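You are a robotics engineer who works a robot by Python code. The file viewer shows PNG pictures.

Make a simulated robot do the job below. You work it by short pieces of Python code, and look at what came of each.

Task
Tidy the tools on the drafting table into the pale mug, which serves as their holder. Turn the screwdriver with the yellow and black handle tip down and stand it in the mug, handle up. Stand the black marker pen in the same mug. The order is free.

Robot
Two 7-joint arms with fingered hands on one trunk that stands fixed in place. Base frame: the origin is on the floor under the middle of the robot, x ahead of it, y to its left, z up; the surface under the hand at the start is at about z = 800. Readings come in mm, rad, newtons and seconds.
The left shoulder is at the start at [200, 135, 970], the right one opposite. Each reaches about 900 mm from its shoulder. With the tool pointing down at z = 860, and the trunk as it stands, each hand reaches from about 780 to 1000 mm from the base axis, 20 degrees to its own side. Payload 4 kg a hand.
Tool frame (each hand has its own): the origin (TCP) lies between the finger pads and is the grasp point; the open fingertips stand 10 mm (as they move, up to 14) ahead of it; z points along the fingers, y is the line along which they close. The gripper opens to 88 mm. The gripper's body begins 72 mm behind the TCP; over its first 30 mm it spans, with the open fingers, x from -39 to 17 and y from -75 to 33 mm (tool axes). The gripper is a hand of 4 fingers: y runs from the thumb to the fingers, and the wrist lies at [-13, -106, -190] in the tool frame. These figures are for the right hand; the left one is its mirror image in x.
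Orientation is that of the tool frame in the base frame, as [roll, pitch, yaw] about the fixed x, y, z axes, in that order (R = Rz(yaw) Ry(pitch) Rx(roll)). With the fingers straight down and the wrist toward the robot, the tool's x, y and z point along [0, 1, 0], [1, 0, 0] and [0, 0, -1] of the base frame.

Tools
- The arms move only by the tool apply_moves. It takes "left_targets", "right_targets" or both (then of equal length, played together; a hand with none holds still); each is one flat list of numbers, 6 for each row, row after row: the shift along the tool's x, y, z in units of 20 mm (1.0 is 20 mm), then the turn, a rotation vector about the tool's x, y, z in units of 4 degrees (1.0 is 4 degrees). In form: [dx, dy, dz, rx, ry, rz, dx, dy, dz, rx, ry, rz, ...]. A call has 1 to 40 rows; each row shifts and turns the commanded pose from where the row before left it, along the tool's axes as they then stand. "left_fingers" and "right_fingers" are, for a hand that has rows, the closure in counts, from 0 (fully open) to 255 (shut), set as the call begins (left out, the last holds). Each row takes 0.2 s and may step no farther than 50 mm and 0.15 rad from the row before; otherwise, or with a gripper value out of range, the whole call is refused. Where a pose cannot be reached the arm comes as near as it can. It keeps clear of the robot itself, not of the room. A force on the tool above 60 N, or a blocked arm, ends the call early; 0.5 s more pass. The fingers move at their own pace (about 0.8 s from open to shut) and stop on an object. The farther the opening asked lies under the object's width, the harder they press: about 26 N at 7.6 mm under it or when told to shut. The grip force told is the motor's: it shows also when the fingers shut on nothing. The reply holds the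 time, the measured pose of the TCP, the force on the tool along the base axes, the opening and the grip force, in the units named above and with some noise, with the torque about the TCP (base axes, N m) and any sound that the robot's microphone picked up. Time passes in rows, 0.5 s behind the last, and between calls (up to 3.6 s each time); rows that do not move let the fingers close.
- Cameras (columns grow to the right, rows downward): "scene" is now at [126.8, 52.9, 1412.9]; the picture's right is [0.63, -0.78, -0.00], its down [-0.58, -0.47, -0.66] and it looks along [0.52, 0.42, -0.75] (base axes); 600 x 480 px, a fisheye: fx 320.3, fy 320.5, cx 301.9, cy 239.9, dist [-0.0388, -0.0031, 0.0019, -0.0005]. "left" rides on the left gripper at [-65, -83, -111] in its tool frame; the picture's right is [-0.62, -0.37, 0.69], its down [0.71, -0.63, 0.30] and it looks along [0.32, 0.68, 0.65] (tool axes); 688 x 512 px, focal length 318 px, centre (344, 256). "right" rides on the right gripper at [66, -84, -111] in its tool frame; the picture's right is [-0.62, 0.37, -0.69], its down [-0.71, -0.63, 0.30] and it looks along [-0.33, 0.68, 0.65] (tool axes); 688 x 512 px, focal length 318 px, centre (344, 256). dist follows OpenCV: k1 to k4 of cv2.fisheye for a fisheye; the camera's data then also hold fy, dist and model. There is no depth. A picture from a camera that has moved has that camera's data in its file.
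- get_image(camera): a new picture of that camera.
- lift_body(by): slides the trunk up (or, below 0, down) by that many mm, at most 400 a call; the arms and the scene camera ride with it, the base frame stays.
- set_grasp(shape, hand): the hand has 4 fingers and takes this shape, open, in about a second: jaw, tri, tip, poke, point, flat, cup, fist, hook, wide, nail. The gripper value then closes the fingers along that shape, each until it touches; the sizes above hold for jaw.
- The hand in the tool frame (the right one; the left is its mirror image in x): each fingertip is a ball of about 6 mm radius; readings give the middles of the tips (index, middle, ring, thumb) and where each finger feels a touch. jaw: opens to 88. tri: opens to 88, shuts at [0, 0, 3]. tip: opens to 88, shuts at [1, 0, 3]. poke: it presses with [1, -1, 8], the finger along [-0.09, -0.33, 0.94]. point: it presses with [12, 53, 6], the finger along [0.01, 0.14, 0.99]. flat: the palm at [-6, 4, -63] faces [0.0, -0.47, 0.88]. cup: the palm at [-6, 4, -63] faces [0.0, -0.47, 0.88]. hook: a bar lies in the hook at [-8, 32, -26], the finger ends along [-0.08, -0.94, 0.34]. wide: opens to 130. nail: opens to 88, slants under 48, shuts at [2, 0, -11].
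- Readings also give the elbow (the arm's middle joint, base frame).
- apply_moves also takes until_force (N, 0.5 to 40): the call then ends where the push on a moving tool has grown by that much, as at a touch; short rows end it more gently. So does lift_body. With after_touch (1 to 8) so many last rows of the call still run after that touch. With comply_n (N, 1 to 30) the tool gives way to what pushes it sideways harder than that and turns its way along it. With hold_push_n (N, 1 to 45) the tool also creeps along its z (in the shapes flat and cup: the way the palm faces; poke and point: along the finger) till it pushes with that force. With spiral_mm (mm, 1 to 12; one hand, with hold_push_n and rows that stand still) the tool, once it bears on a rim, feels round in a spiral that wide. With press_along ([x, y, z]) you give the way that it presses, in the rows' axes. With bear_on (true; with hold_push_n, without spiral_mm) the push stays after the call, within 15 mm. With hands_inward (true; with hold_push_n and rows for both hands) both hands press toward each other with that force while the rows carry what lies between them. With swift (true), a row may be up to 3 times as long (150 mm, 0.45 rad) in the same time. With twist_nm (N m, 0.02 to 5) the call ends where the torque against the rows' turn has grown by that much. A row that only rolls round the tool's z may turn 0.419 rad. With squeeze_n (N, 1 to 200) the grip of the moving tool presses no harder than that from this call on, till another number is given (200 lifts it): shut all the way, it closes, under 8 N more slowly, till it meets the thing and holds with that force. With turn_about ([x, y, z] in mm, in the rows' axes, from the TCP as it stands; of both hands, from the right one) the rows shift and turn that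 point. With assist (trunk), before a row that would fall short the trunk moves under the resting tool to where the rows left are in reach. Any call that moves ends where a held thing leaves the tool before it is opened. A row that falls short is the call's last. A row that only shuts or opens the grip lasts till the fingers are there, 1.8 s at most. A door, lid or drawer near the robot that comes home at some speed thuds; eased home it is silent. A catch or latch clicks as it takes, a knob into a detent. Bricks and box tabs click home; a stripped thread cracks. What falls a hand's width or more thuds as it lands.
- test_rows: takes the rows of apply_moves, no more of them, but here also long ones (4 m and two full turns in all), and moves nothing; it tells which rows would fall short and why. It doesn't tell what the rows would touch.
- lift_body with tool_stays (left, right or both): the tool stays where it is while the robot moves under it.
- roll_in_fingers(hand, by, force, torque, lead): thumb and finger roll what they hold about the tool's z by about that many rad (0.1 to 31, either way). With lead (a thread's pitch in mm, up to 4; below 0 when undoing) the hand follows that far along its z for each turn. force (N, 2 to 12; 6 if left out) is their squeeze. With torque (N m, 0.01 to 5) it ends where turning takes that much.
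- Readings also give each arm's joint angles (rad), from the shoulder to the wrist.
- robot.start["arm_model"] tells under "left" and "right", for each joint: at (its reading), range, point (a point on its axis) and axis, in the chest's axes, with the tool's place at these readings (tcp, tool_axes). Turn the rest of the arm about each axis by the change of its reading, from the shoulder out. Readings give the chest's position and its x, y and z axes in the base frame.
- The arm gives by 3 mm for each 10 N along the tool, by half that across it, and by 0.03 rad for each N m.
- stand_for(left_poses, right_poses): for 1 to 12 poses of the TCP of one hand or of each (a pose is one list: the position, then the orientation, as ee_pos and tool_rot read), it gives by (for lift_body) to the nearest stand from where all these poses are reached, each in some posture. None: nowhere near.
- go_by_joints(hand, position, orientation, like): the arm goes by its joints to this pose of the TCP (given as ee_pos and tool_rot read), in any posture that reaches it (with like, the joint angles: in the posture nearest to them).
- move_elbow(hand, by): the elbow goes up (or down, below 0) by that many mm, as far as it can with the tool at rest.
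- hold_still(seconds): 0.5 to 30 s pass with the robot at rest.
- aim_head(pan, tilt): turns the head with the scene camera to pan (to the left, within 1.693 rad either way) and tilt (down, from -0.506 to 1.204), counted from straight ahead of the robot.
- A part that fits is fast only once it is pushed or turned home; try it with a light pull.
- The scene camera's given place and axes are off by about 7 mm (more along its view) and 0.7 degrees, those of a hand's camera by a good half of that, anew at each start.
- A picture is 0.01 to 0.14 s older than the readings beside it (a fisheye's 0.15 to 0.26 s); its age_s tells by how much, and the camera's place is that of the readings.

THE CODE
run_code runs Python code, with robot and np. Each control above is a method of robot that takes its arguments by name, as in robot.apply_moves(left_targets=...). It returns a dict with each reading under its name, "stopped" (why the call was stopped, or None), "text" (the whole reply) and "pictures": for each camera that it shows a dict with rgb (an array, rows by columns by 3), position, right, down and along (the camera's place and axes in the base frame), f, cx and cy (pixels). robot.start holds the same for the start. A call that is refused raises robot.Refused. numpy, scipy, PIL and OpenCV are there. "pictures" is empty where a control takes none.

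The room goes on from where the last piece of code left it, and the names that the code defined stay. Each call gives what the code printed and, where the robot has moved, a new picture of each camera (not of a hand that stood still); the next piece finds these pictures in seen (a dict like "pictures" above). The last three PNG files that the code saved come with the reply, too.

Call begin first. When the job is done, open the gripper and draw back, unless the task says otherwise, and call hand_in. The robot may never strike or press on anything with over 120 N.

Request:
begin()

```text
The code runs in /workdir/runs/start0.
time_s: 0.0
left_ee_pos: [502.7, 372.1, 1030.3]
left_tool_rot: [-3.138, 0.0, 1.571]
left_force: [0.1, 0.1, -0.5]
left_moment: [0.02, 0.01, 0.0]
left_grip_width: 87.7
left_finger_force: 0.1
left_shape: jaw
left_fingertips: [[-5.0, 48.4, 2.1], [8.8, 50.3, 3.6], [23.0, 49.6, 0.1], [0.2, -50.5, 0.6]]
left_joint angles: [0.848, -0.059, -0.056, 2.098, 0.71, 0.806, -1.332]
left_elbow: [207.8, 148.4, 1331.7]
right_ee_pos: [581.1, -129.6, 1012.6]
right_tool_rot: [-3.14, 0.001, 1.574]
right_force: [-0.4, 0.0, 0.0]
right_moment: [-0.02, 0.01, 0.0]
right_grip_width: 87.5
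right_finger_force: 0.0
right_shape: jaw
right_fingertips: [[5.6, 49.2, 2.6], [-8.7, 50.0, 2.7], [-22.3, 50.4, -0.2], [-0.2, -50.0, 1.1]]
right_joint angles: [-0.37, -0.173, -0.351, 2.258, -0.155, 0.403, 0.124]
right_elbow: [181.0, -158.0, 1330.1]
trunk travel left (down, up): [-425.0, 345.0]
chest position: [201.4, 0.4, 970.5]
chest axes: [[1.0, 0.0004, -0.001], [-0.0004, 1.0, -0.0001], [0.001, 0.0001, 1.0]]
head pan, tilt: [0.679, 0.843]
at 0 s; pictures: scene, right, left
```

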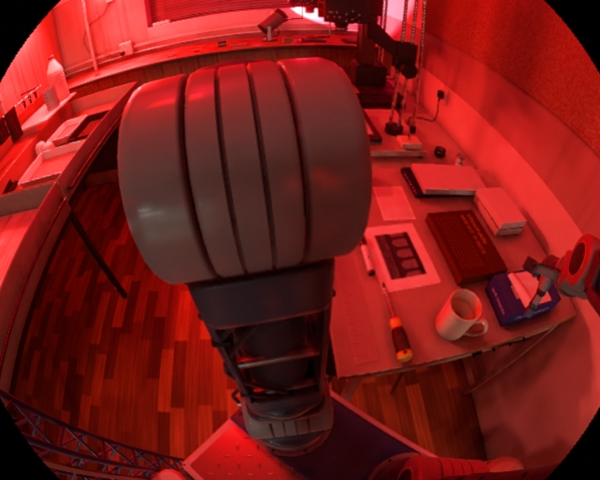

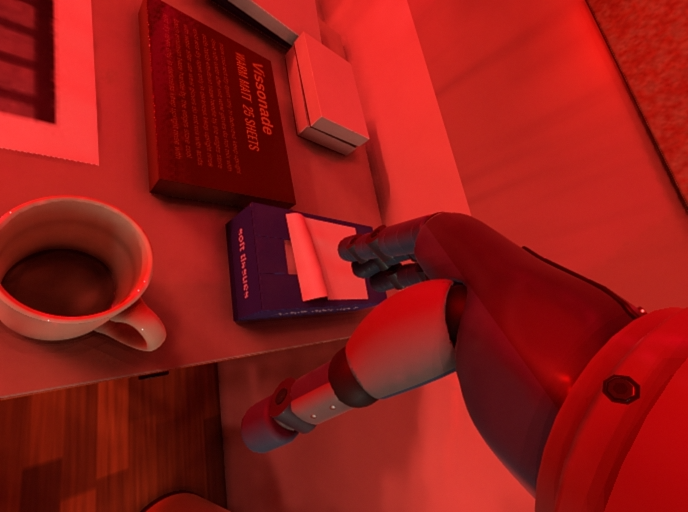

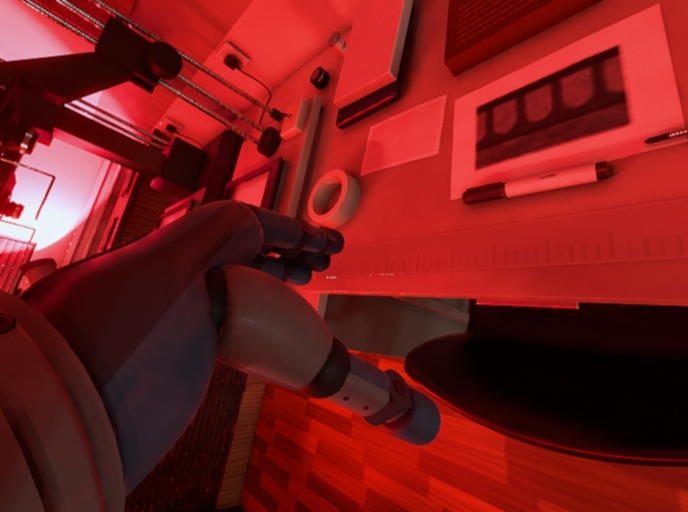

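```python
import numpy as np, cv2, json
from PIL import Image
s=robot.start
print(s.keys())
for k,v in s['pictures'].items():
    print(k,{a:(b if a!='rgb' else b.shape) for a,b in v.items()})
print(s['arm_model'])
def enh(rgb):
    a=rgb.astype(float)
    out=np.zeros_like(a)
    for c in range(3):
        hi=np.percentile(a[...,c],97)
        out[...,c]=np.clip(a[...,c]/hi,0,1)**0.7*255
    return out.astype(np.uint8)
def save(rgb,name,box=None,sc=2,e=True):
    a=rgb
    if box: a=a[box[1]:box[3],box[0]:box[2]]
    if e: a=enh(a)
    a=cv2.resize(a,None,fx=sc,fy=sc,interpolation=cv2.INTER_CUBIC)
    Image.fromarray(a).save(name)
save(s['pictures']['scene']['rgb'],'a.png',(320,130,600,400),4)
save(s['pictures']['left']['rgb'],'b.png',None,2)
save(s['pictures']['right']['rgb'],'c.png',None,2)
```

```text
dict_keys(['stopped', 'text', 'time_s', 'left_ee_pos', 'left_tool_rot', 'left_force', 'left_moment', 'left_grip_width', 'left_finger_force', 'left_shape', 'left_fingertips', 'left_joint angles', 'left_elbow', 'right_ee_pos', 'right_tool_rot', 'right_force', 'right_moment', 'right_grip_width', 'right_finger_force', 'right_shape', 'right_fingertips', 'right_joint angles', 'right_elbow', 'trunk travel left (down, up)', 'chest position', 'chest axes', 'head pan, tilt', 'pictures', 'arm_model'])
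scene {'position': array([ 126.8,   52.9, 1412.9]), 'right': array([ 6.286e-01, -7.777e-01, -6.000e-04]), 'down': array([-0.5814, -0.4695, -0.6645]), 'along': array([ 0.5165,  0.418 , -0.7473]), 'f': 320.3, 'cx': 301.9, 'cy': 239.9, 'fy': 320.5, 'dist': array([-0.0388, -0.0031,  0.0019, -0.0005]), 'model': 'fisheye', 'age_s': 0.219, 'rgb': (480, 600, 3)}
right {'position': array([ 496.5,  -63.8, 1124.2]), 'right': array([ 0.3698, -0.6198,  0.6922]), 'down': array([-0.6302, -0.7147, -0.3033]), 'along': array([ 0.6827, -0.3241, -0.6549]), 'f': 317.6, 'cx': 344.0, 'cy': 256.0, 'age_s': 0.043, 'rgb': (512, 688, 3)}
left {'position': array([ 418.8,  306.7, 1141.1]), 'right': array([-0.3695, -0.6197, -0.6924]), 'down': array([-0.6311,  0.7143, -0.3027]), 'along': array([ 0.6822,  0.3251, -0.655 ]), 'f': 317.6, 'cx': 344.0, 'cy': 256.0, 'age_s': 0.053, 'rgb': (512, 688, 3)}
{'left': {'at': [0.84858, -0.05986, -0.05585, 2.09771, 0.71017, 0.80547, -1.33134], 'range': [[-2.16421, 2.16421], [-1.46608, 2.05949], [-2.56563, 2.56563], [0.03491, 2.56563], [-2.86234, 2.86234], [-2.00713, 2.00713], [-3.00197, 3.00197]], 'point': [[-0.9, 134.9, -149.5], [-1.0, 134.9, 0.5], [-5.4, 130.0, 108.4], [7.2, 147.7, 362.5], [74.0, 232.5, 349.5], [194.3, 384.9, 251.8], [236.5, 384.9, 196.0]], 'axis': [[-0.001, -0.0001, 1.0], [-0.7503, 0.6611, -0.0007], [0.0406, 0.045, -0.9982], [-0.786, 0.6183, -0.0041], [-0.5537, -0.7009, 0.4497], [-0.7754, 0.2369, -0.5854], [-0.6026, -0.0003, 0.798]], 'slides': [False, False, False, False, False, False, False], 'tcp': [300.4, 372.3, 62.1], 'tool_axes': [[-0.0004, 1.0, 0.0], [1.0, 0.0004, 0.001], [0.001, 0.0, -1.0]]}, 'right': {'at': [-0.36949, -0.17279, -0.35168, 2.25793, -0.15499, 0.40335, 0.12462], 'range': [[-2.16421, 2.16421], [-1.46608, 2.05949], [-2.56563,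 2.56563], [0.03491, 2.56563], [-2.86234, 2.86234], [-2.00713, 2.00713], [-3.00197, 3.00197]], 'point': [[-0.9, -135.1, -149.5], [-1.0, -135.1, 0.5], [-18.5, -141.8, 107.0], [-22.6, -157.1, 361.5], [84.4, -153.5, 342.4], [272.4, -142.8, 233.9], [314.6, -142.8, 178.1]], 'axis': [[0.001, 0.0001, -1.0], [-0.3611, 0.9325, -0.0003], [-0.1613, -0.0622, 0.9849], [-0.0226, 0.998, 0.0593], [0.8651, 0.0493, -0.4992], [-0.0997, 0.9922, -0.0748], [0.6027, 0.0004, -0.798]], 'slides': [False, False, False, False, False, False, False], 'tcp': [378.5, -130.1, 44.2], 'tool_axes': [[-0.0005, 1.0, 0.0001], [1.0, 0.0005, 0.0011], [0.0011, 0.0001, -1.0]]}}
at 0 s; pictures: a.png, b.png, c.png
```

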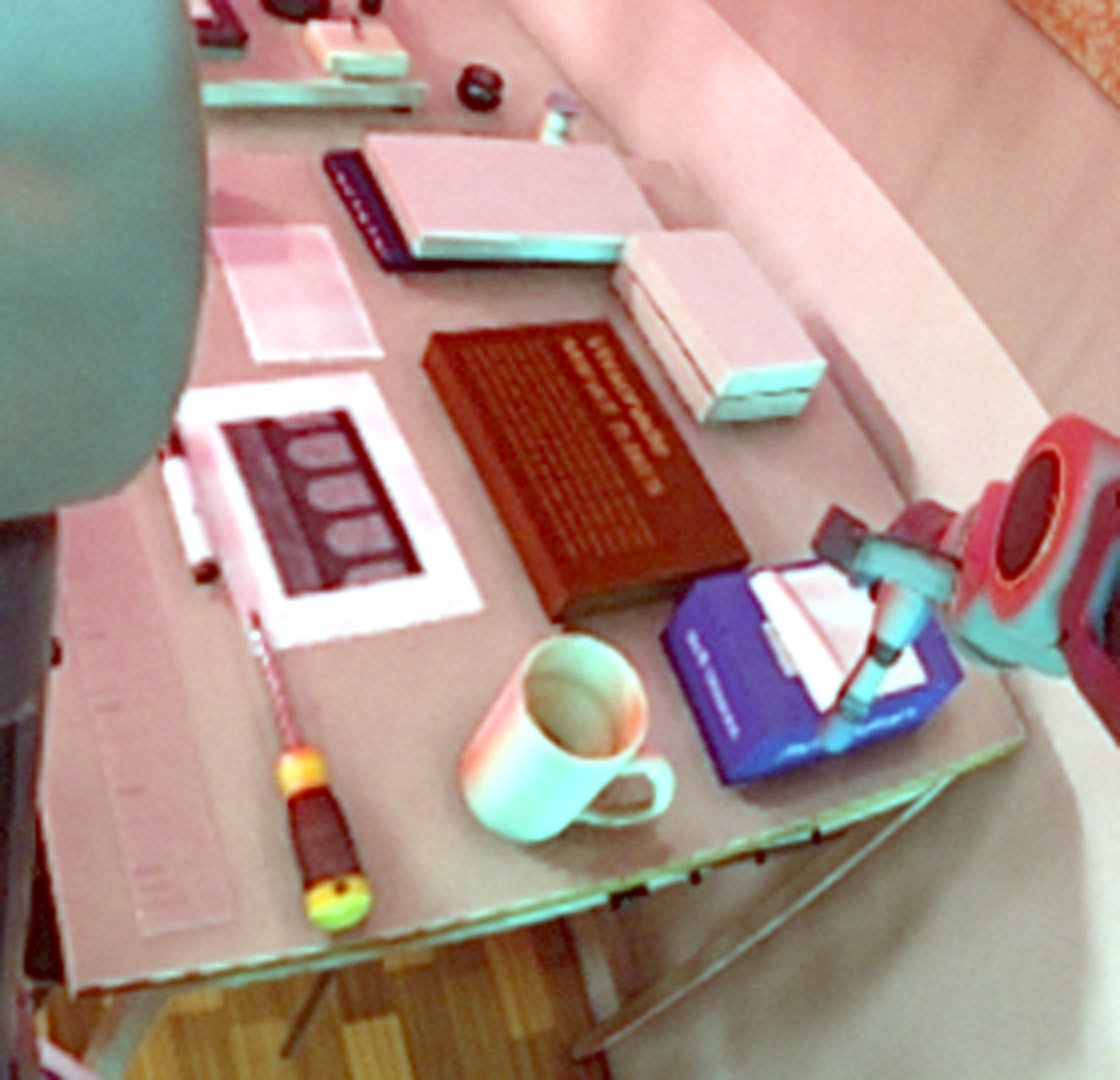

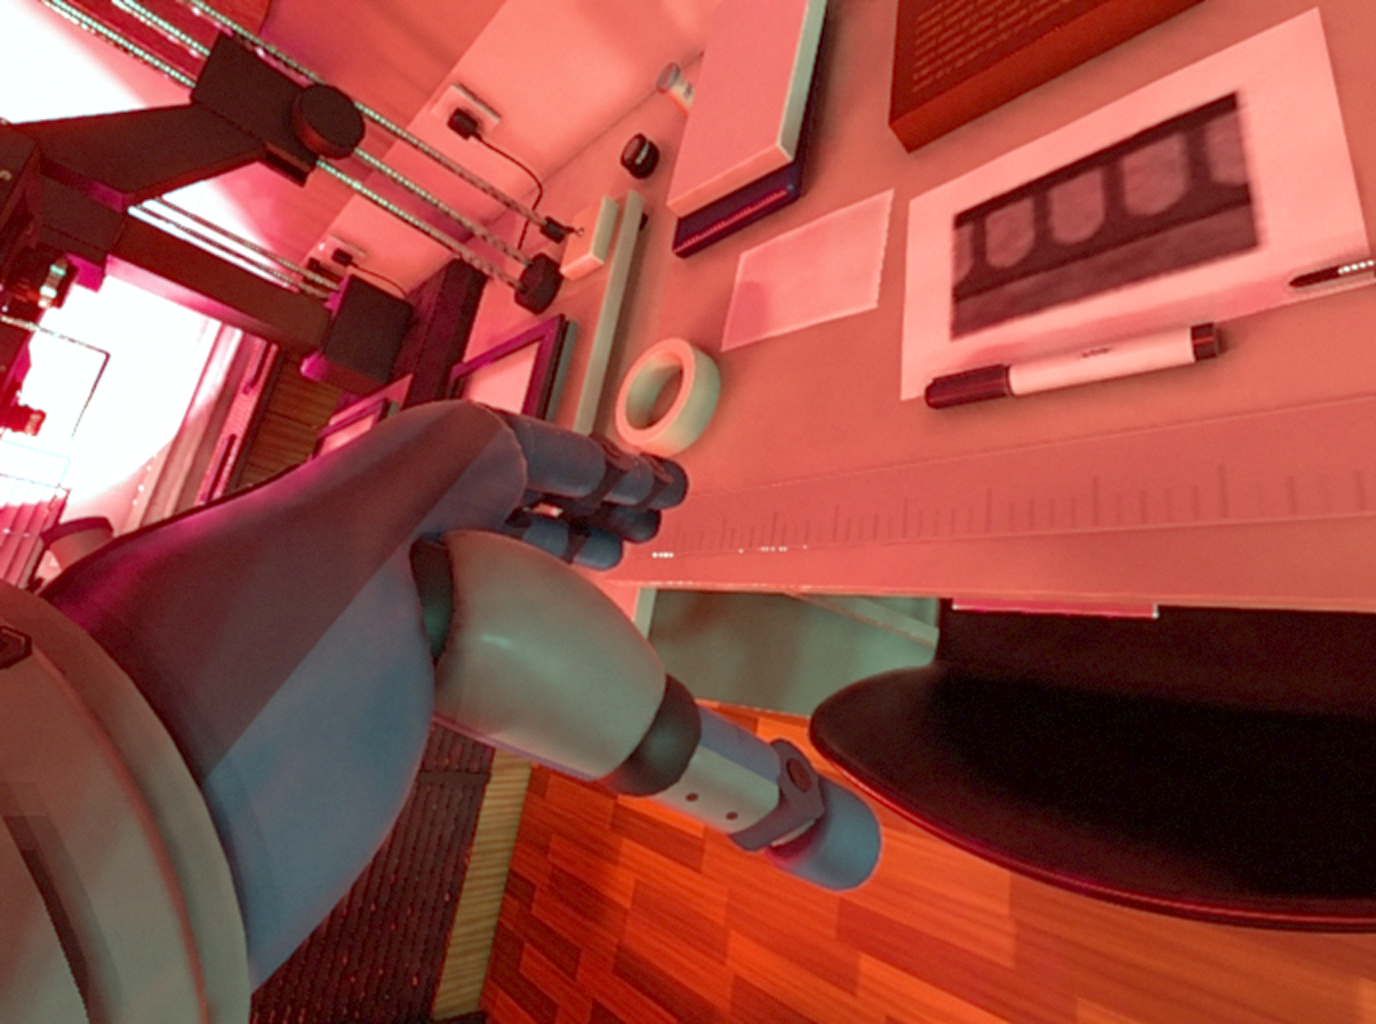

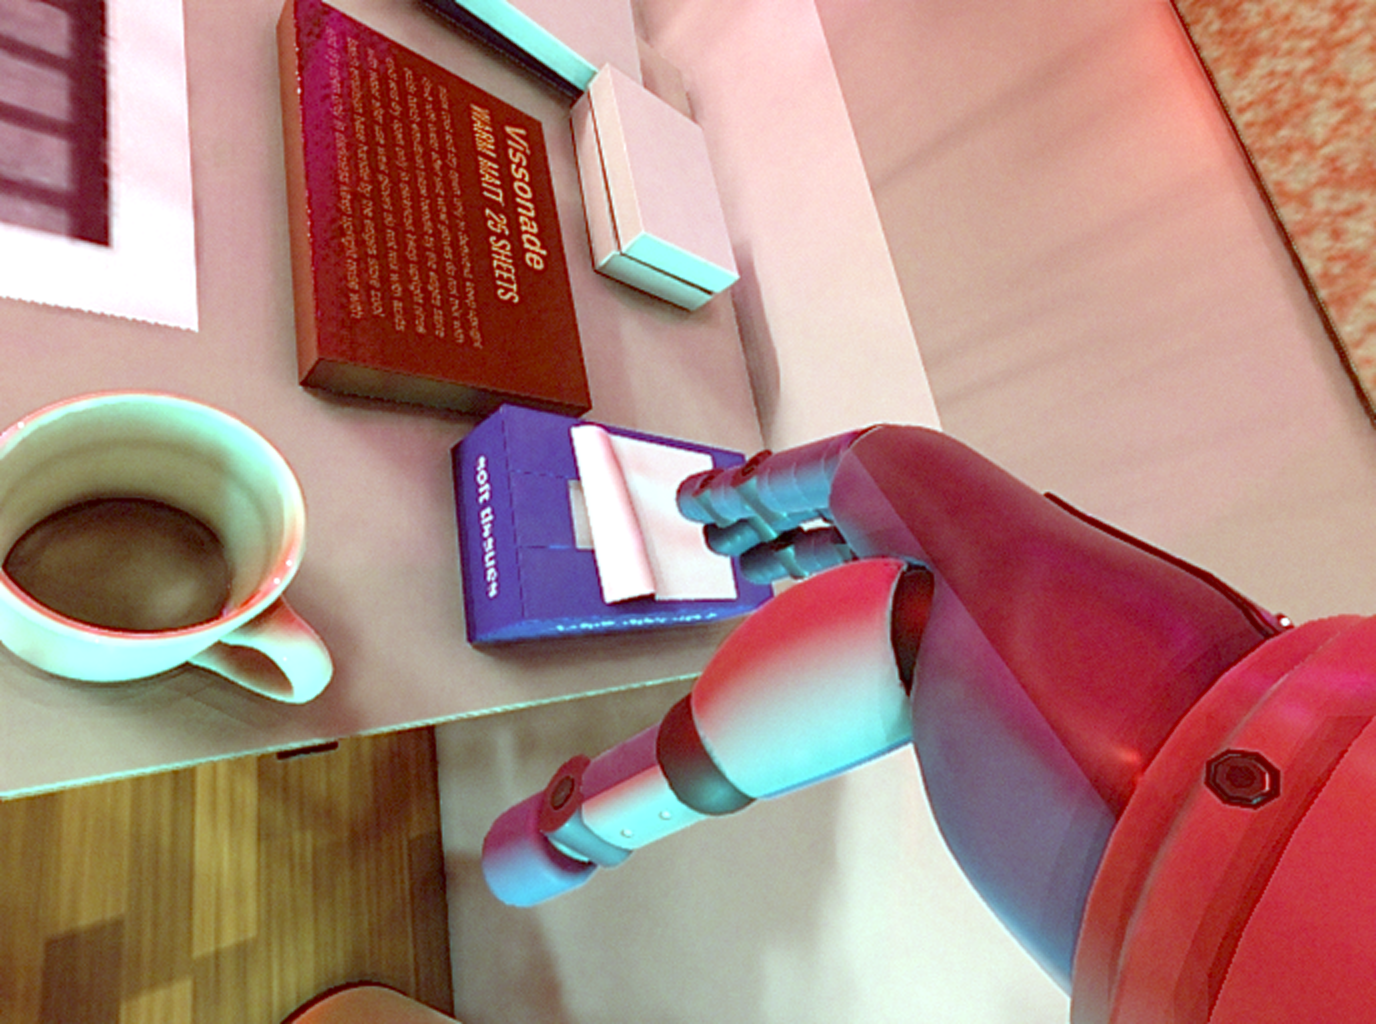

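```python
from scipy.spatial.transform import Rotation as Rot
def ray(c,u,v):
    if c.get('model')=='fisheye':
        K=np.array([[c['f'],0,c['cx']],[0,c['fy'],c['cy']],[0,0,1.]])
        p=cv2.fisheye.undistortPoints(np.array([[[u,v]]],float),K,np.array(c['dist'],float))[0,0]
    else: p=np.array([(u-c['cx'])/c['f'],(v-c['cy'])/c['f']])
    d=p[0]*np.array(c['right'])+p[1]*np.array(c['down'])+np.array(c['along'])
    return np.array(c['position'],float),d/np.linalg.norm(d)
def onz(c,u,v,z):
    o,d=ray(c,u,v); return o+d*(z-o[2])/d[2]
def proj(c,P):
    q=np.array(P,float)-c['position']; x=np.array([q@c['right'],q@c['down'],q@c['along']])
    if c.get('model')=='fisheye':
        r=np.hypot(x[0],x[1]); th=np.arctan2(r,x[2]); k=c['dist']
        td=th*(1+k[0]*th**2+k[1]*th**4+k[2]*th**6+k[3]*th**8)
        return np.array([c['cx']+c['f']*td*x[0]/r,c['cy']+c['fy']*td*x[1]/r])
    return np.array([c['cx']+c['f']*x[0]/x[2],c['cy']+c['f']*x[1]/x[2]])
def tri(obs):
    A=np.zeros((3,3));b=np.zeros(3);rs=[ray(*o) for o in obs]
    for o,d in rs:
        M=np.eye(3)-np.outer(d,d);A+=M;b+=M@o
    P=np.linalg.solve(A,b)
    return P.round(1),[round(float(np.linalg.norm(np.cross(P-o,d))),1) for o,d in rs]
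S0,L0,R0=s['pictures']['scene'],s['pictures']['left'],s['pictures']['right']
sc=lambda x,y:(S0,320+x/4-.4,130+y/4-.4)
l=lambda x,y:(L0,x/2-.25,y/2-.25)
r=lambda x,y:(R0,x/2-.25,y/2-.25)
print('photo corner',tri([sc(484,608),l(1318,10),r(198,330)]))
print('photo corner2',tri([sc(368,373),l(910,200)]))
print('img corner',tri([sc(422,573),l(1240,92),r(110,245)]))
print('box corner',tri([sc(555,620),r(300,384)]))
print('tip',tri([sc(252,615),l(1290,283)]))
print('marker end',tri([sc(207,573),l(1218,340)]))
print('mug rim',tri([sc(585,697),r(140,512)]))
for n,p in dict(hend=(340,915),hfront=(300,755),tc1=(75,995),tc2=(1025,738)).items(): print(n,onz(*sc(*p),815 if n[0]=='h' else 800))
print(onz(*l(927,395),809),onz(*l(1218,340),809))
```

```text
photo corner (array([667.8,  42.7, 796.8]), [5.1, 4.7, 0.5])
photo corner2 (array([804.1, 197. , 799.7]), [6.1, 6.1])
img corner (array([666. ,  87.9, 799.2]), [6.1, 4.4, 1.9])
box corner (array([681.8,  -1.2, 799.3]), [1.5, 1.5])
tip (array([572.5, 161.4, 797.4]), [6.3, 6.3])
marker end (array([572.4, 197.3, 807.7]), [4.5, 4.5])
mug rim (array([563. , -26.1, 891.9]), [1.8, 1.8])
hend [421.58787185  25.00336699 815.        ]
hfront [489.89849155  90.91609987 815.        ]
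tc1 [313.39760043 112.41355667 800.        ]
tc2 [ 824.99532675 -401.29198309  800.        ]
[674.04821395 291.3464795  809.        ] [576.35498955 195.38364437 809.        ]
at 0 s; pictures: none, as the robot has not moved
```

```python
r_=robot.aim_head(pan=0.1,tilt=0.9)
print(r_['text'])
S1=robot.get_image(camera='scene')['pictures']['scene']
save(S1['rgb'],'a.png',(130,80,450,360),4)
```

```text
time_s: 1.4
left_ee_pos: [502.3, 371.3, 1030.2]
left_tool_rot: [-3.138, 0.0, 1.571]
left_force: [0.0, 0.2, -0.3]
left_moment: [0.03, 0.02, -0.01]
left_grip_width: 87.7
left_finger_force: 0.0
left_shape: jaw
left_fingertips: [[-5.0, 48.4, 2.1], [8.8, 50.3, 3.6], [23.0, 49.6, 0.1], [0.2, -50.5, 0.6]]
left_joint angles: [0.848, -0.061, -0.056, 2.098, 0.709, 0.806, -1.328]
left_elbow: [208.3, 147.3, 1331.6]
right_ee_pos: [581.0, -130.1, 1012.9]
right_tool_rot: [-3.14, 0.001, 1.574]
right_force: [-0.6, 0.3, 0.9]
right_moment: [0.01, 0.0, -0.03]
right_grip_width: 87.5
right_finger_force: 0.0
right_shape: jaw
right_fingertips: [[5.6, 49.2, 2.6], [-8.7, 50.0, 2.7], [-22.3, 50.4, -0.2], [-0.2, -50.0, 1.1]]
right_joint angles: [-0.37, -0.173, -0.353, 2.257, -0.154, 0.405, 0.122]
right_elbow: [181.0, -158.0, 1330.1]
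trunk travel left (down, up): [-425.0, 345.0]
chest position: [201.4, 0.3, 970.5]
chest axes: [[1.0, 0.0, -0.0011], [0.0, 1.0, -0.0001], [0.0011, 0.0001, 1.0]]
head pan, tilt: [0.099, 0.899]
at 1 s; pictures: scene, a.png
```

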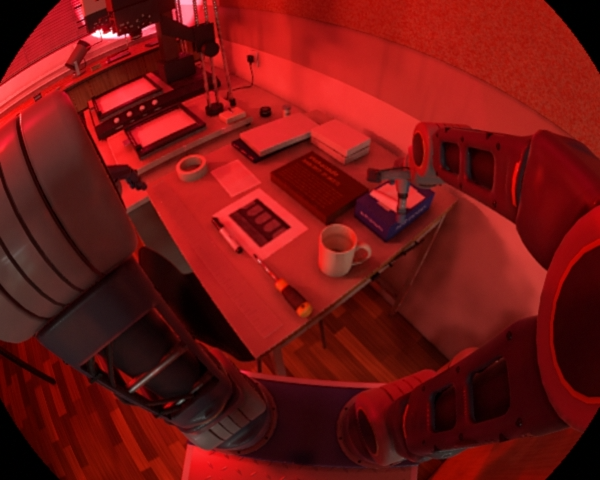

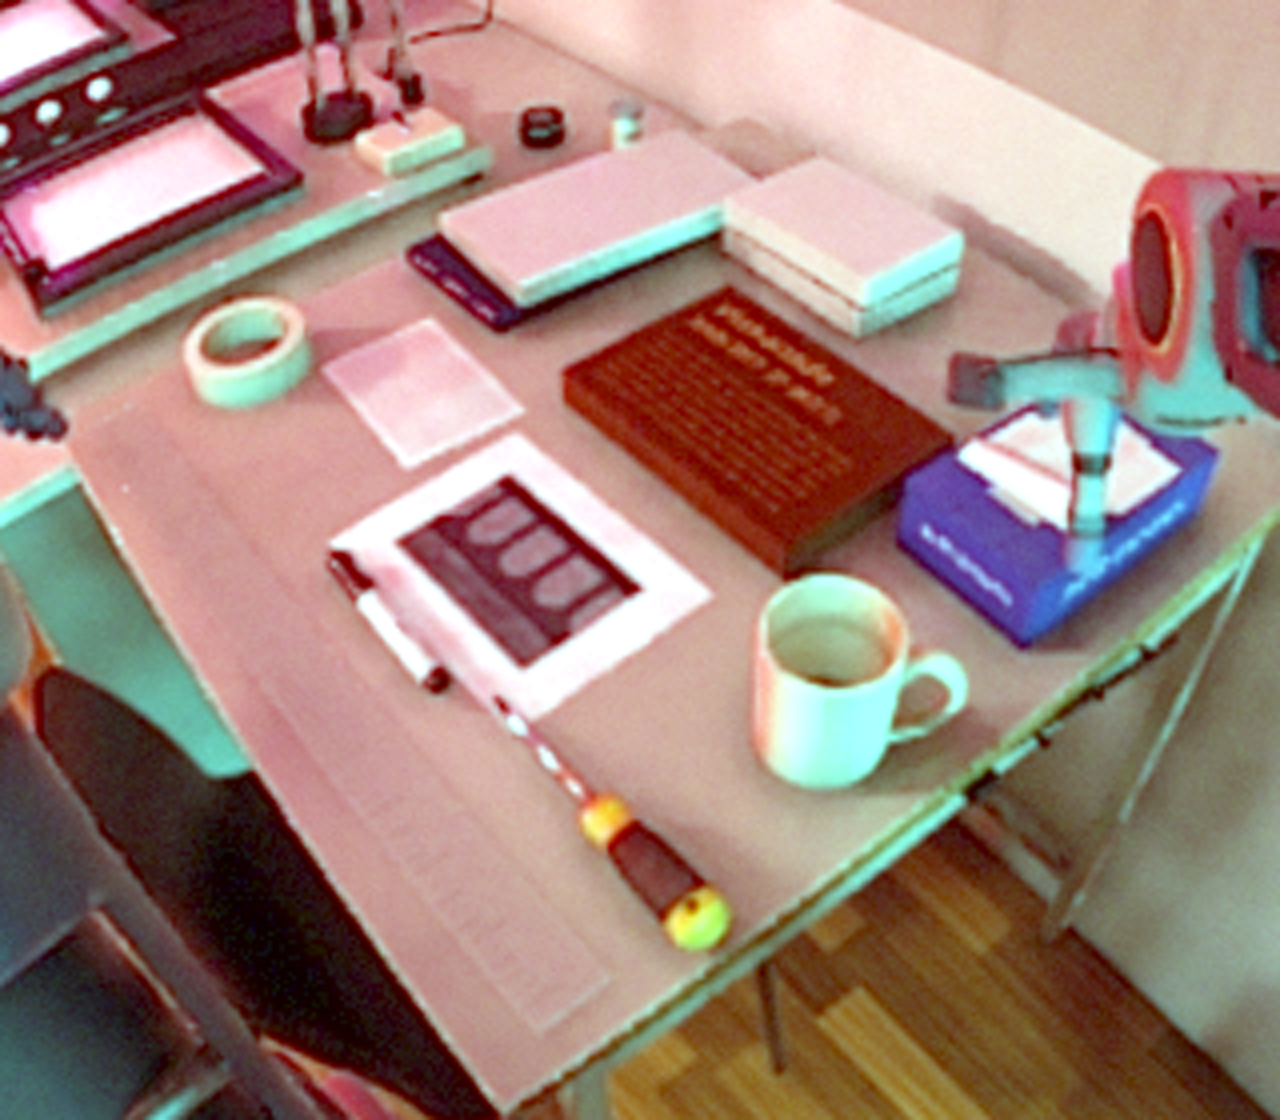

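```python
ST={'last':r_}
def Rm(rpy): return Rot.from_euler('xyz',rpy).as_matrix()
def rpy(R): return Rot.from_matrix(R).as_euler('xyz').tolist()
def pose(h='left',r=None):
    r=r or ST['last']; return np.array(r[h+'_ee_pos'],float),Rm(r[h+'_tool_rot'])
def mkrows(p0,R0_,wps,step=25,astep=0.09):
    rows=[]
    for p1,R1 in wps:
        p1=np.array(p1,float)
        rv=Rot.from_matrix(R0_.T@R1).as_rotvec()
        n=max(1,int(np.ceil(max(np.linalg.norm(p1-p0)/step,np.linalg.norm(rv)/astep))))
        Rc=R0_.copy()
        for i in range(n):
            d=Rc.T@((p1-p0)/n)
            rows.append(list(d/20)+list(np.degrees(rv/n)/4))
            Rc=Rc@Rot.from_rotvec(rv/n).as_matrix()
        p0,R0_=p1,R1
    return rows
def flat(rows): return [float(x) for r in rows for x in r]
def show(r,h='left'):
    print('stopped',r['stopped'],'| t',r['time_s'])
    for k in ['ee_pos','tool_rot','force','moment','grip_width','finger_force','fingertips','joint angles','elbow']: print(' ',k,r[h+'_'+k])
    known=('time_s','left_','right_','trunk','chest','head')
    for ln in r['text'].split('\n'):
        if not ln.startswith(known) or 'touch' in ln: print('  *',ln)
def go(wps,h='left',step=25,astep=0.09,fingers=None,pad=0,quiet=False,**kw):
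    p,R=pose(h); rows=mkrows(p,R,wps,step,astep)+[[0]*6]*pad
    while rows:
        a={h+'_targets':flat(rows[:40])}; rows=rows[40:]
        if fingers is not None: a[h+'_fingers']=fingers
        r=robot.apply_moves(**a,**kw); ST['last']=r
        if r['stopped']: break
    if not quiet: show(r,h)
    return r
def test(wps,h='left',start=None):
    p,R=start or pose(h); rows=mkrows(p,R,wps,60,0.25)
    r=robot.test_rows(**{h+'_targets':flat(rows)}); print(len(rows),r['text'])
def Rdown(ax):  # tool x along azimuth ax(deg), z down
    a=np.radians(ax); x=np.array([np.cos(a),np.sin(a),0]); z=np.array([0,0,-1.]); return np.c_[x,np.cross(z,x),z]
def Rside(az,phi): # left hand, fingers toward azimuth az, dipped by phi; tool x downward
    a=np.radians(az);f=np.radians(phi);h=np.array([np.cos(a),np.sin(a),0]);Z=np.array([0,0,1.])
    z=h*np.cos(f)-Z*np.sin(f); x=-h*np.sin(f)-Z*np.cos(f); return np.c_[x,np.cross(z,x),z]
P=lambda p,R:list(map(float,p))+rpy(R)
for az in (-60,-90,-110,-135):
    try:
        q=robot.stand_for(left_poses=[P([590,208,810],Rdown(44.5)),P([455,57,815],Rdown(43)),P([563,-26,925],Rside(az,15)),P([563,-26,1080],Rside(az,0))])
        print(az,q['text'] if isinstance(q,dict) else q)
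    except Exception as e: print(az,e)
test([([590,208,950],Rdown(44.5)),([590,208,810],Rdown(44.5)),([590,208,1000],Rdown(44.5)),([563,-26,1050],Rside(-100,10)),([563,-26,925],Rside(-100,10))])
```

```text
code4:47: UserWarning: Gimbal lock detected. Setting third angle to zero since it is not possible to uniquely determine all angles.
  q=robot.stand_for(left_poses=[P([590,208,810],Rdown(44.5)),P([455,57,815],Rdown(43)),P([563,-26,925],Rside(az,15)),P([563,-26,1080],Rside(az,0))])
-60 by: -200.0
-90 by: -200.0
-110 by: -200.0
-135 by: -200.0
21 every row is in reach
left fingertips at the last pose, as now bent (base frame): [[610.0, -36.0, 931.0], [612.0, -35.0, 917.0], [613.0, -30.0, 904.0], [513.0, -17.0, 926.0]]
at 1 s; pictures: scene
```

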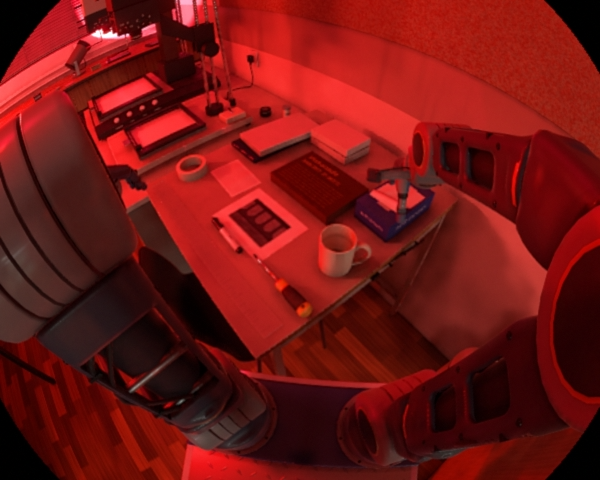

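```python
import warnings; warnings.filterwarnings('ignore')
test([([590,208,950],Rdown(44.5)),([455,57,950],Rdown(43)),([455,57,815],Rdown(43))])
for pp in [P([455,57,815],Rdown(43)),P([455,57,950],Rdown(43)),P([563,-26,1080],Rside(-100,0)),P([563,-26,925],Rside(-100,15))]:
    print(robot.stand_for(left_poses=[pp])['text'])
from scipy.optimize import least_squares
AM=s['arm_model']
def fk(q,h='left',dz=0):
    m=AM[h];R=np.eye(3);t=np.zeros(3);pts=[]
    for i in range(7):
        p=np.array(m['point'][i]);ax=np.array(m['axis'][i]);ax=ax/np.linalg.norm(ax)
        pts.append(R@p+t)
        Ri=Rot.from_rotvec(ax*(q[i]-m['at'][i])).as_matrix()
        t=R@(p-Ri@p)+t;R=R@Ri
    c=np.array([201.4,.4,970.5+dz])
    return R@np.array(m['tcp'])+t+c,R@np.array(m['tool_axes']).T,np.array(pts)+c
def ik(p,R,q0,h='left',dz=0,w=1.0):
    rg=np.array(AM[h]['range'])
    def f(q):
        pp,RR,_=fk(q,h,dz); return np.r_[pp-p,300*Rot.from_matrix(RR@R.T).as_rotvec(),w*(q-q0)]
    o=least_squares(f,np.clip(q0,rg[:,0]+.03,rg[:,1]-.03),bounds=(rg[:,0]+.02,rg[:,1]-.02))
    return o.x,np.linalg.norm(o.fun[:6])
q0=np.array(ST['last']['left_joint angles'])
for dz in (-200,-100,0,100,200,300):
    print('dz',dz)
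    for p,R in [([590,208,810],Rdown(44.5)),([455,57,815],Rdown(43)),([455,57,950],Rdown(43)),([563,-26,1080],Rside(-100,0)),([563,-26,925],Rside(-100,15))]:
        q,e=ik(np.array(p,float),R,q0,dz=dz); pts=fk(q,dz=dz)[2]
        print('  ',p,round(e,1),q.round(2),pts[3].round(),pts[5].round())
```

```text
11 left hand would fall short: row 8, 9, 10, 11 (row 8: joint 4 at its end (1 is at the shoulder); short by 17.0 mm and 0.0 rad; the last pose is in reach with the trunk moved by -200.0 mm; with assist the robot looks for a place from which the rows are in reach)
left fingertips at the last pose, as now bent (base frame): [[485.0, 19.0, 814.0], [496.0, 28.0, 813.0], [506.0, 37.0, 816.0], [421.0, 95.0, 815.0]]
by: -200.0
by: -100.0
by: 0.0
by: 0.0
dz -200
   [590, 208, 810] 0.0 [ 0.63  0.08  0.19  2.02  0.75  0.96 -1.65] [ 257.  168. 1127.] [ 525.  292. 1000.]
   [455, 57, 815] 0.0 [ 0.43 -0.43  0.28  2.45  0.86  0.91 -1.46] [  97.   76. 1113.] [ 392.  143. 1005.]
   [455, 57, 950] 0.0 [ 0.51 -0.49  0.26  2.06  0.72  1.29 -1.19] [  83.   59. 1105.] [ 392.  143. 1140.]
   [563, -26, 1080] 0.0 [ 0.4  -0.16  0.22  2.05  1.7   1.31 -0.33] [ 182.  119. 1133.] [ 492.  179. 1067.]
   [563, -26, 925] 0.0 [ 0.46 -0.05  0.31  2.29  1.63  1.19 -0.81] [ 222.  133. 1133.] [491. 176. 962.]
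dz -100
   [590, 208, 810] 0.0 [ 0.68  0.24  0.25  2.18  0.91  0.71 -1.93] [ 300.  204. 1213.] [ 525.  292. 1000.]
   [455, 57, 815] 32.3 [ 0.   -0.15 -0.03  2.55  0.96  0.58 -1.64] [ 182.  136. 1233.] [ 427.  143. 1024.]
   [455, 57, 950] 0.0 [ 0.46 -0.47  0.27  2.36  0.8   1.01 -1.38] [  87.   68. 1208.] [ 392.  143. 1140.]
   [563, -26, 1080] 0.0 [ 0.45 -0.05  0.29  2.28  1.78  1.33 -0.68] [ 220.  133. 1233.] [ 492.  179. 1067.]
   [563, -26, 925] 0.0 [ 0.48  0.19  0.37  2.43  1.76  1.15 -1.21] [ 297.  171. 1218.] [491. 176. 962.]
dz 0
   [590, 208, 810] 0.0 [ 0.81  0.51  0.43  2.25  1.13  0.45 -2.29] [ 351.  273. 1270.] [ 525.  292. 1000.]
   [455, 57, 815] 63.5 [-0.56  0.32 -0.67  2.55  1.57  0.69 -2.34] [ 333.   78. 1303.] [ 469.  147. 1020.]
   [455, 57, 950] 14.7 [ 0.29 -0.28  0.22  2.55  0.94  0.69 -1.6 ] [ 140.  109. 1327.] [ 407.  143. 1150.]
   [563, -26, 1080] 0.0 [ 0.51  0.18  0.39  2.43  1.83  1.34 -1.06] [ 292.  171. 1320.] [ 492.  179. 1067.]
   [563, -26, 925] 0.0 [ 0.46  0.52  0.36  2.48  1.86  1.14 -1.62] [ 394.  216. 1266.] [491. 176. 962.]
dz 100
   [590, 208, 810] 0.0 [ 1.12  0.98  0.8   2.23  0.31  0.   -1.74] [ 360.  406. 1252.] [ 525.  292. 1000.]
   [455, 57, 815] 59.1 [-0.49  0.85 -0.59  2.55  2.09  1.05 -2.85] [ 467.   17. 1285.] [462. 153. 994.]
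   [455, 57, 950] 56.2 [-0.52  0.13 -0.58  2.55  1.32  0.57 -2.07] [ 276.  115. 1425.] [ 458.  145. 1161.]
   [563, -26, 1080] 0.0 [ 0.53  0.52  0.43  2.48  1.85  1.32 -1.45] [ 387.  227. 1368.] [ 492.  179. 1067.]
   [563, -26, 925] 0.0 [ 0.44  0.88  0.32  2.41  1.9   1.17 -1.93] [ 477.  252. 1274.] [491. 176. 962.]
dz 200
   [590, 208, 810] 0.0 [ 1.08  1.26  0.7   2.12  0.09 -0.12 -1.7 ] [ 388.  434. 1255.] [ 525.  292. 1000.]
   [455, 57, 815] 17.6 [ 0.59  1.26  0.45  2.55 -0.28 -0.81 -1.1 ] [ 503.  319. 1250.] [409. 147. 995.]
   [455, 57, 950] 65.0 [-0.5   0.67 -0.62  2.55  1.93  0.91 -2.71] [ 428.   36. 1435.] [ 471.  151. 1138.]
   [563, -26, 1080] 0.0 [ 0.53  0.88  0.41  2.42  1.82  1.29 -1.76] [ 466.  276. 1373.] [ 492.  179. 1067.]
   [563, -26, 925] 0.0 [ 0.47  1.21  0.31  2.25  1.87  1.14 -2.11] [ 518.  283. 1264.] [491. 176. 962.]
dz 300
   [590, 208, 810] 0.0 [ 1.06  1.53  0.63  1.92 -0.02 -0.15 -1.76] [ 397.  439. 1256.] [ 525.  292. 1000.]
   [455, 57, 815] 0.0 [ 0.76  1.63  0.45  2.37 -0.26 -0.85 -1.43] [ 471.  370. 1219.] [ 392.  143. 1005.]
   [455, 57, 950] 36.1 [ 0.37  1.05  0.28  2.55 -0.49 -0.76 -0.68] [ 512.  245. 1420.] [ 430.  150. 1124.]
   [563, -26, 1080] 0.0 [ 0.57  1.23  0.4   2.26  1.74  1.23 -1.93] [ 503.  313. 1360.] [ 492.  179. 1067.]
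   [563, -26, 925] 0.0 [ 0.54  1.52  0.34  2.02  1.77  1.06 -2.18] [ 518.  309. 1254.] [491. 176. 962.]
at 1 s; pictures: scene
```

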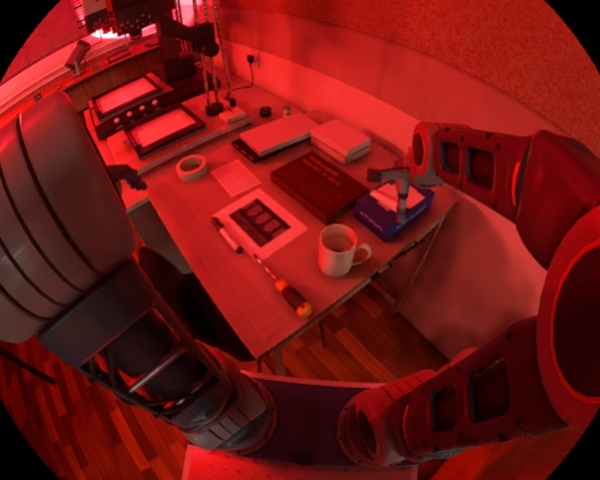

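```python
print('chest edge',onz(S1,300,378,821),onz(S1,257,372,821),'table corner',onz(S1,257,358,800))
print('seat',tri([(L0,405,365),(S1,140,250)]))
test([([520,-190,1030],Rdown(150))],h='right')
r1=go([([520,-190,1030],Rdown(150))],h='right')
R1=robot.get_image(camera='right')['pictures']['right']
r1=go([([590,208,930],Rdown(44.5))])
L1=robot.get_image(camera='left')['pictures']['left']
save(L1['rgb'],'b.png',None,2); save(R1['rgb'],'c.png',None,2)
```

```text
chest edge [282.09694524  25.84963647 821.        ] [284.06516358 106.69376492 821.        ] table corner [318.28585755 114.66087088 800.        ]
seat (array([588.7, 512.4, 744. ]), [7.6, 7.6])
5 every row is in reach
right fingertips at the last pose, as now bent (base frame): [[539.0, -145.0, 1028.0], [551.0, -151.0, 1027.0], [563.0, -158.0, 1030.0], [493.0, -233.0, 1029.0]]
stopped None | t 4.2
  ee_pos [519.9, -188.9, 1030.0]
  tool_rot [3.141, 0.001, 2.617]
  force [0.1, -0.4, -0.1]
  moment [0.03, -0.02, -0.01]
  grip_width 87.5
  finger_force 0.0
  fingertips [[5.6, 49.2, 2.6], [-8.7, 50.0, 2.7], [-22.3, 50.4, -0.2], [-0.2, -50.0, 1.1]]
  joint angles [-1.127, -0.497, -1.255, 2.107, 0.152, 0.944, -1.272]
  elbow [162.6, -296.9, 1290.3]
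  * right joints allow a turn about the tool's z of: [3.84, -2.618]
stopped None | t 6.5
  ee_pos [591.1, 208.0, 932.2]
  tool_rot [-3.141, -0.007, 0.776]
  force [-0.8, -0.8, -0.4]
  moment [-0.01, -0.01, -0.02]
  grip_width 87.7
  finger_force 0.0
  fingertips [[-5.0, 48.4, 2.1], [8.8, 50.3, 3.6], [23.0, 49.6, 0.1], [0.2, -50.5, 0.6]]
  joint angles [0.599, 0.19, 0.161, 2.152, 0.885, 0.777, -1.885]
  elbow [287.9, 188.6, 1317.8]
  * left joints allow a turn about the tool's z of: [2.967, -0.698]
at 6 s; pictures: scene, right, left, b.png, c.png
```

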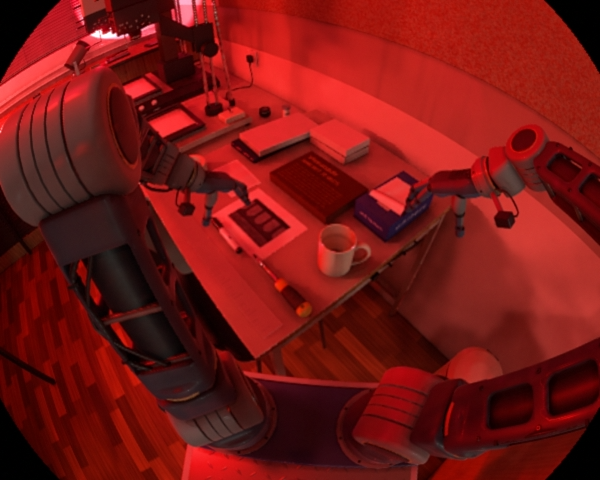

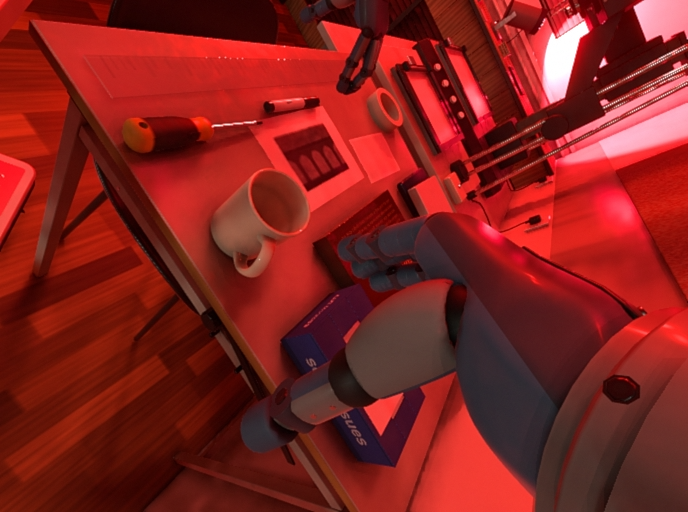

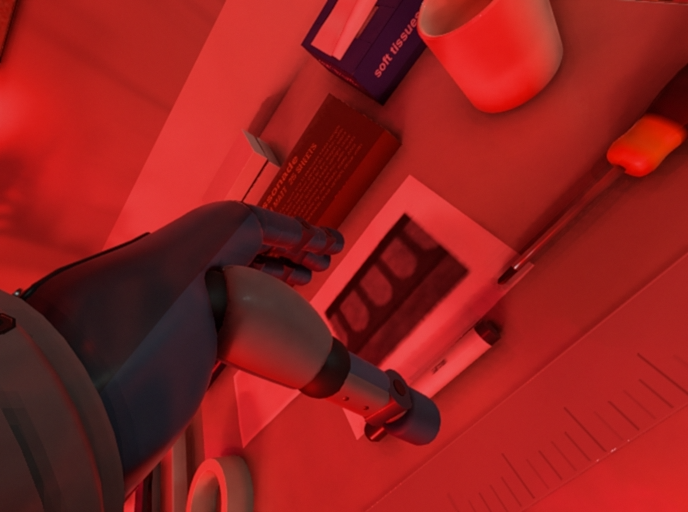

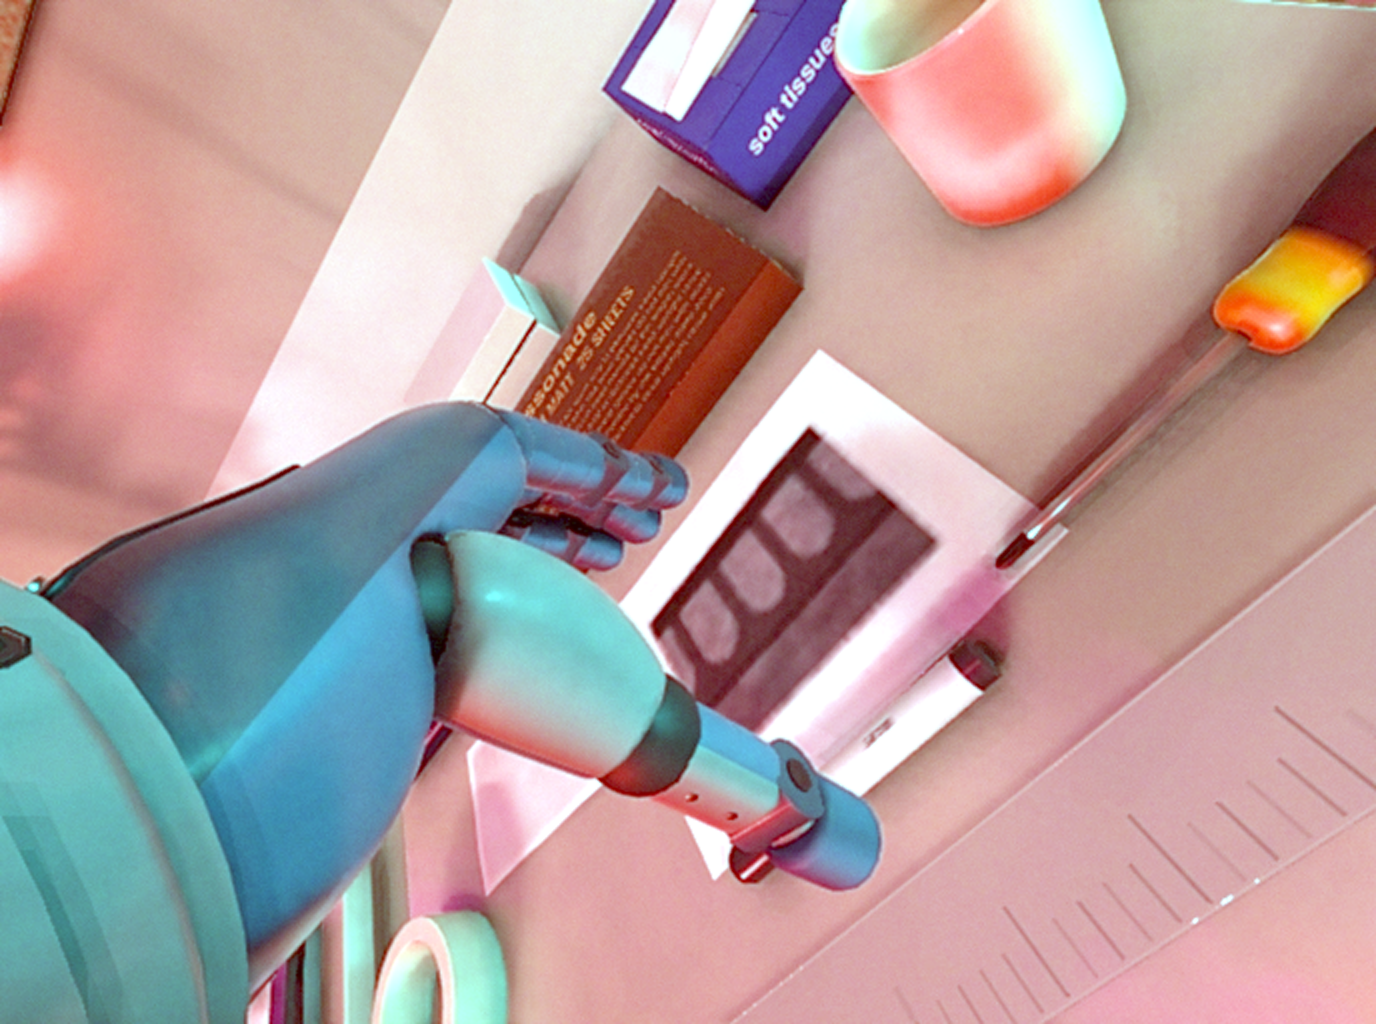

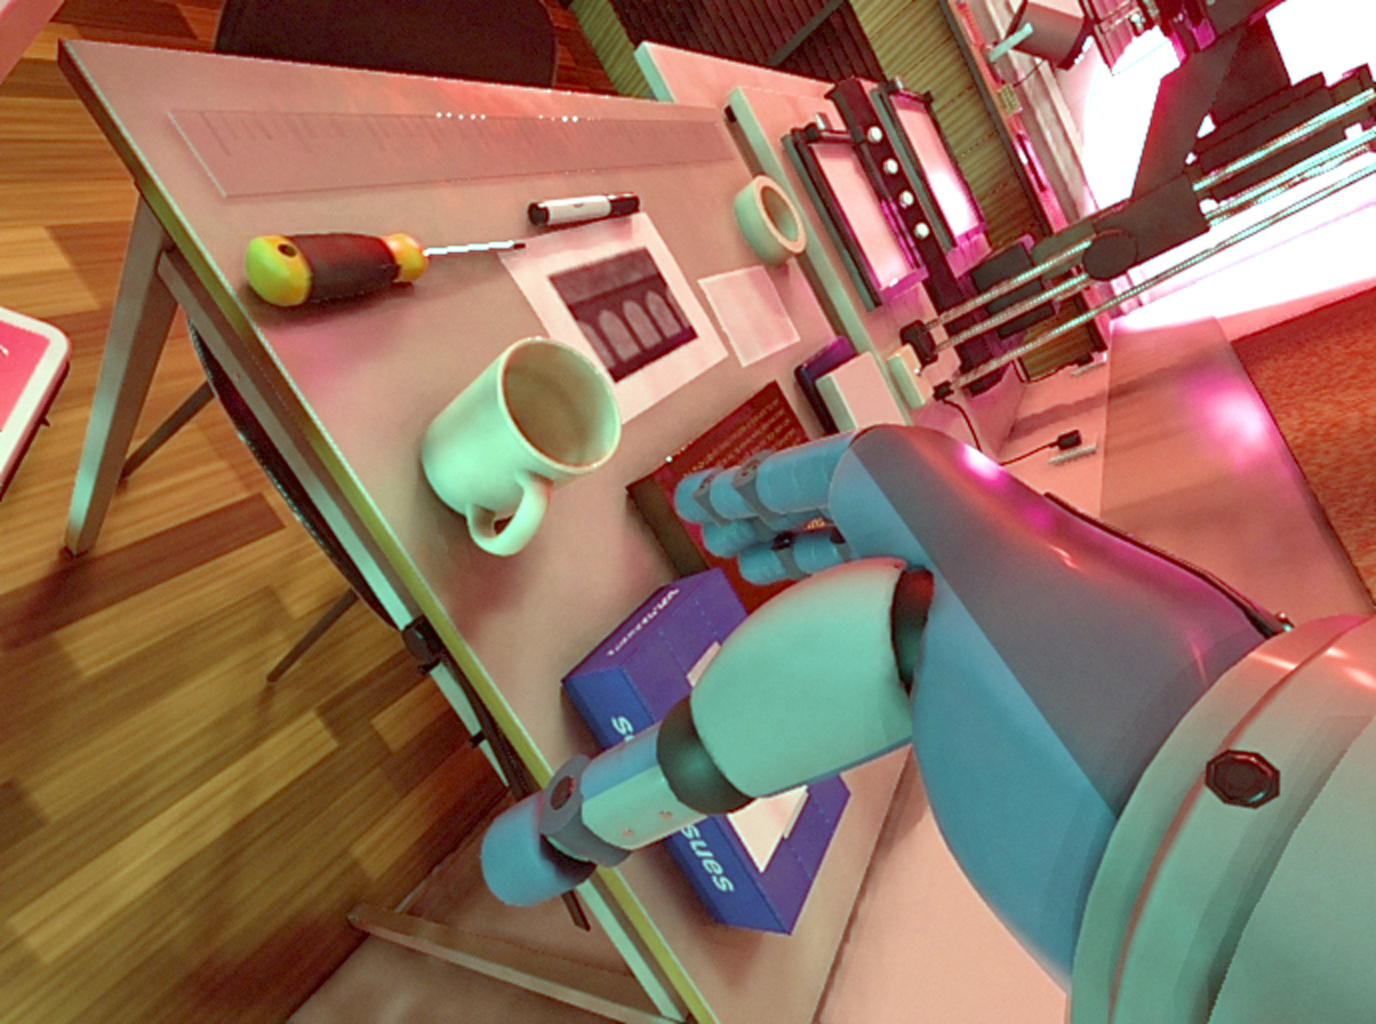

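```python
px=lambda c,x,y:(c,x/2-.25,y/2-.25)
print('photo c1',tri([px(L0,1318,10),px(L1,820,350)]),tri([px(L0,1318,10),px(L1,820,350),px(R0,198,330)]))
print('photo c2',tri([px(L0,901,400),px(L1,716,880)]),tri([px(L0,901,400),px(L1,716,880),px(R1,645,213)]))
print('img c',tri([px(L0,1259,246),px(L1,938,541)]),tri([px(L0,1259,246),px(L1,938,541),px(R1,547,278)]))
print('img c',tri([px(L0,1240,92),px(L1,811,427)]),tri([px(R0,110,245),px(R1,616,383)]))
print('tip',tri([px(L0,1290,283),px(L1,999,567)]),tri([px(L0,1290,283),px(L1,999,567),px(R1,527,245)]))
print('mk back',tri([px(L0,1216,340),px(L1,985,657)]),tri([px(L0,1216,340),px(L1,985,657),px(R1,535,214)]))
print('mk band',tri([px(L0,1195,344),px(L1,966,674)]))
print('mk cap',tri([px(L0,930,394),px(L1,745,868)]),tri([px(L0,930,394),px(L1,745,868),px(R1,637,202)]))
print('shaft/handle',tri([px(L1,1246,335),px(R1,420,254)]))
print('hend',onz(*px(R1,255,275),815))
def fitcircle(obs,x0):
    def f(x):
        return [np.linalg.norm(onz(*o,x[2])[:2]-x[:2])-x[3] for o in obs]
    o=least_squares(f,x0);return o.x.round(1),np.abs(o.fun).max().round(1)
rim=[px(R0,*p) for p in [(140,392),(240,420),(305,520),(270,605),(150,643),(40,612),(0,435),(60,405)]]+[px(R1,*p) for p in [(535,337),(590,362),(621,425),(605,463),(570,474),(520,440),(498,380),(508,350)]]
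print(fitcircle(rim,[563,-26,892,40]))
rimL=[px(L1,*p) for p in [(835,50),(845,70),(875,77),(920,62),(965,32),(995,2),(848,2)]]
print(fitcircle(rim+rimL,[563,-26,892,40]))
save(R0['rgb'],'a.png',(0,180,180,360),6)
save(L0['rgb'],'b.png',(440,130,688,230),6)
```

```text
photo c1 (array([691.9,  20.6, 773. ]), [0.7, 0.7]) (array([668.8,  42.5, 801.4]), [1.6, 1.6, 2.7])
photo c2 (array([696.8, 303.2, 794.5]), [0.7, 0.7]) (array([694. , 302.9, 794.4]), [3.0, 1.4, 4.4])
img c (array([603.1, 146.9, 795.4]), [0.6, 0.6]) (array([599.8, 147.7, 796.5]), [2.9, 1.9, 4.8])
img c (array([671.5,  84.4, 799.1]), [0.2, 0.2]) (array([676.6,  96. , 782.7]), [0.2, 0.2])
tip (array([575.5, 160.4, 803.7]), [0.7, 0.7]) (array([574.8, 160. , 801.9]), [2.1, 0.7, 2.7])
mk back (array([579.5, 193.3, 802.3]), [0.7, 0.7]) (array([577.1, 193.8, 803.5]), [2.3, 1.2, 3.3])
mk band (array([583.6, 200.2, 806.5]), [0.1, 0.1])
mk cap (array([672.3, 289.9, 807.2]), [1.6, 1.6]) (array([672.4, 290. , 805.4]), [2.7, 0.7, 2.1])
shaft/handle (array([501. ,  88.8, 809.5]), [1.3, 1.3])
hend [426.90073609  14.77267893 815.        ]
(array([571.1, -26.5, 882.2,  40.1]), np.float64(1.4))
(array([568.3, -31.5, 892.9,  39.3]), np.float64(5.6))
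at 6 s; pictures: a.png, b.png
```

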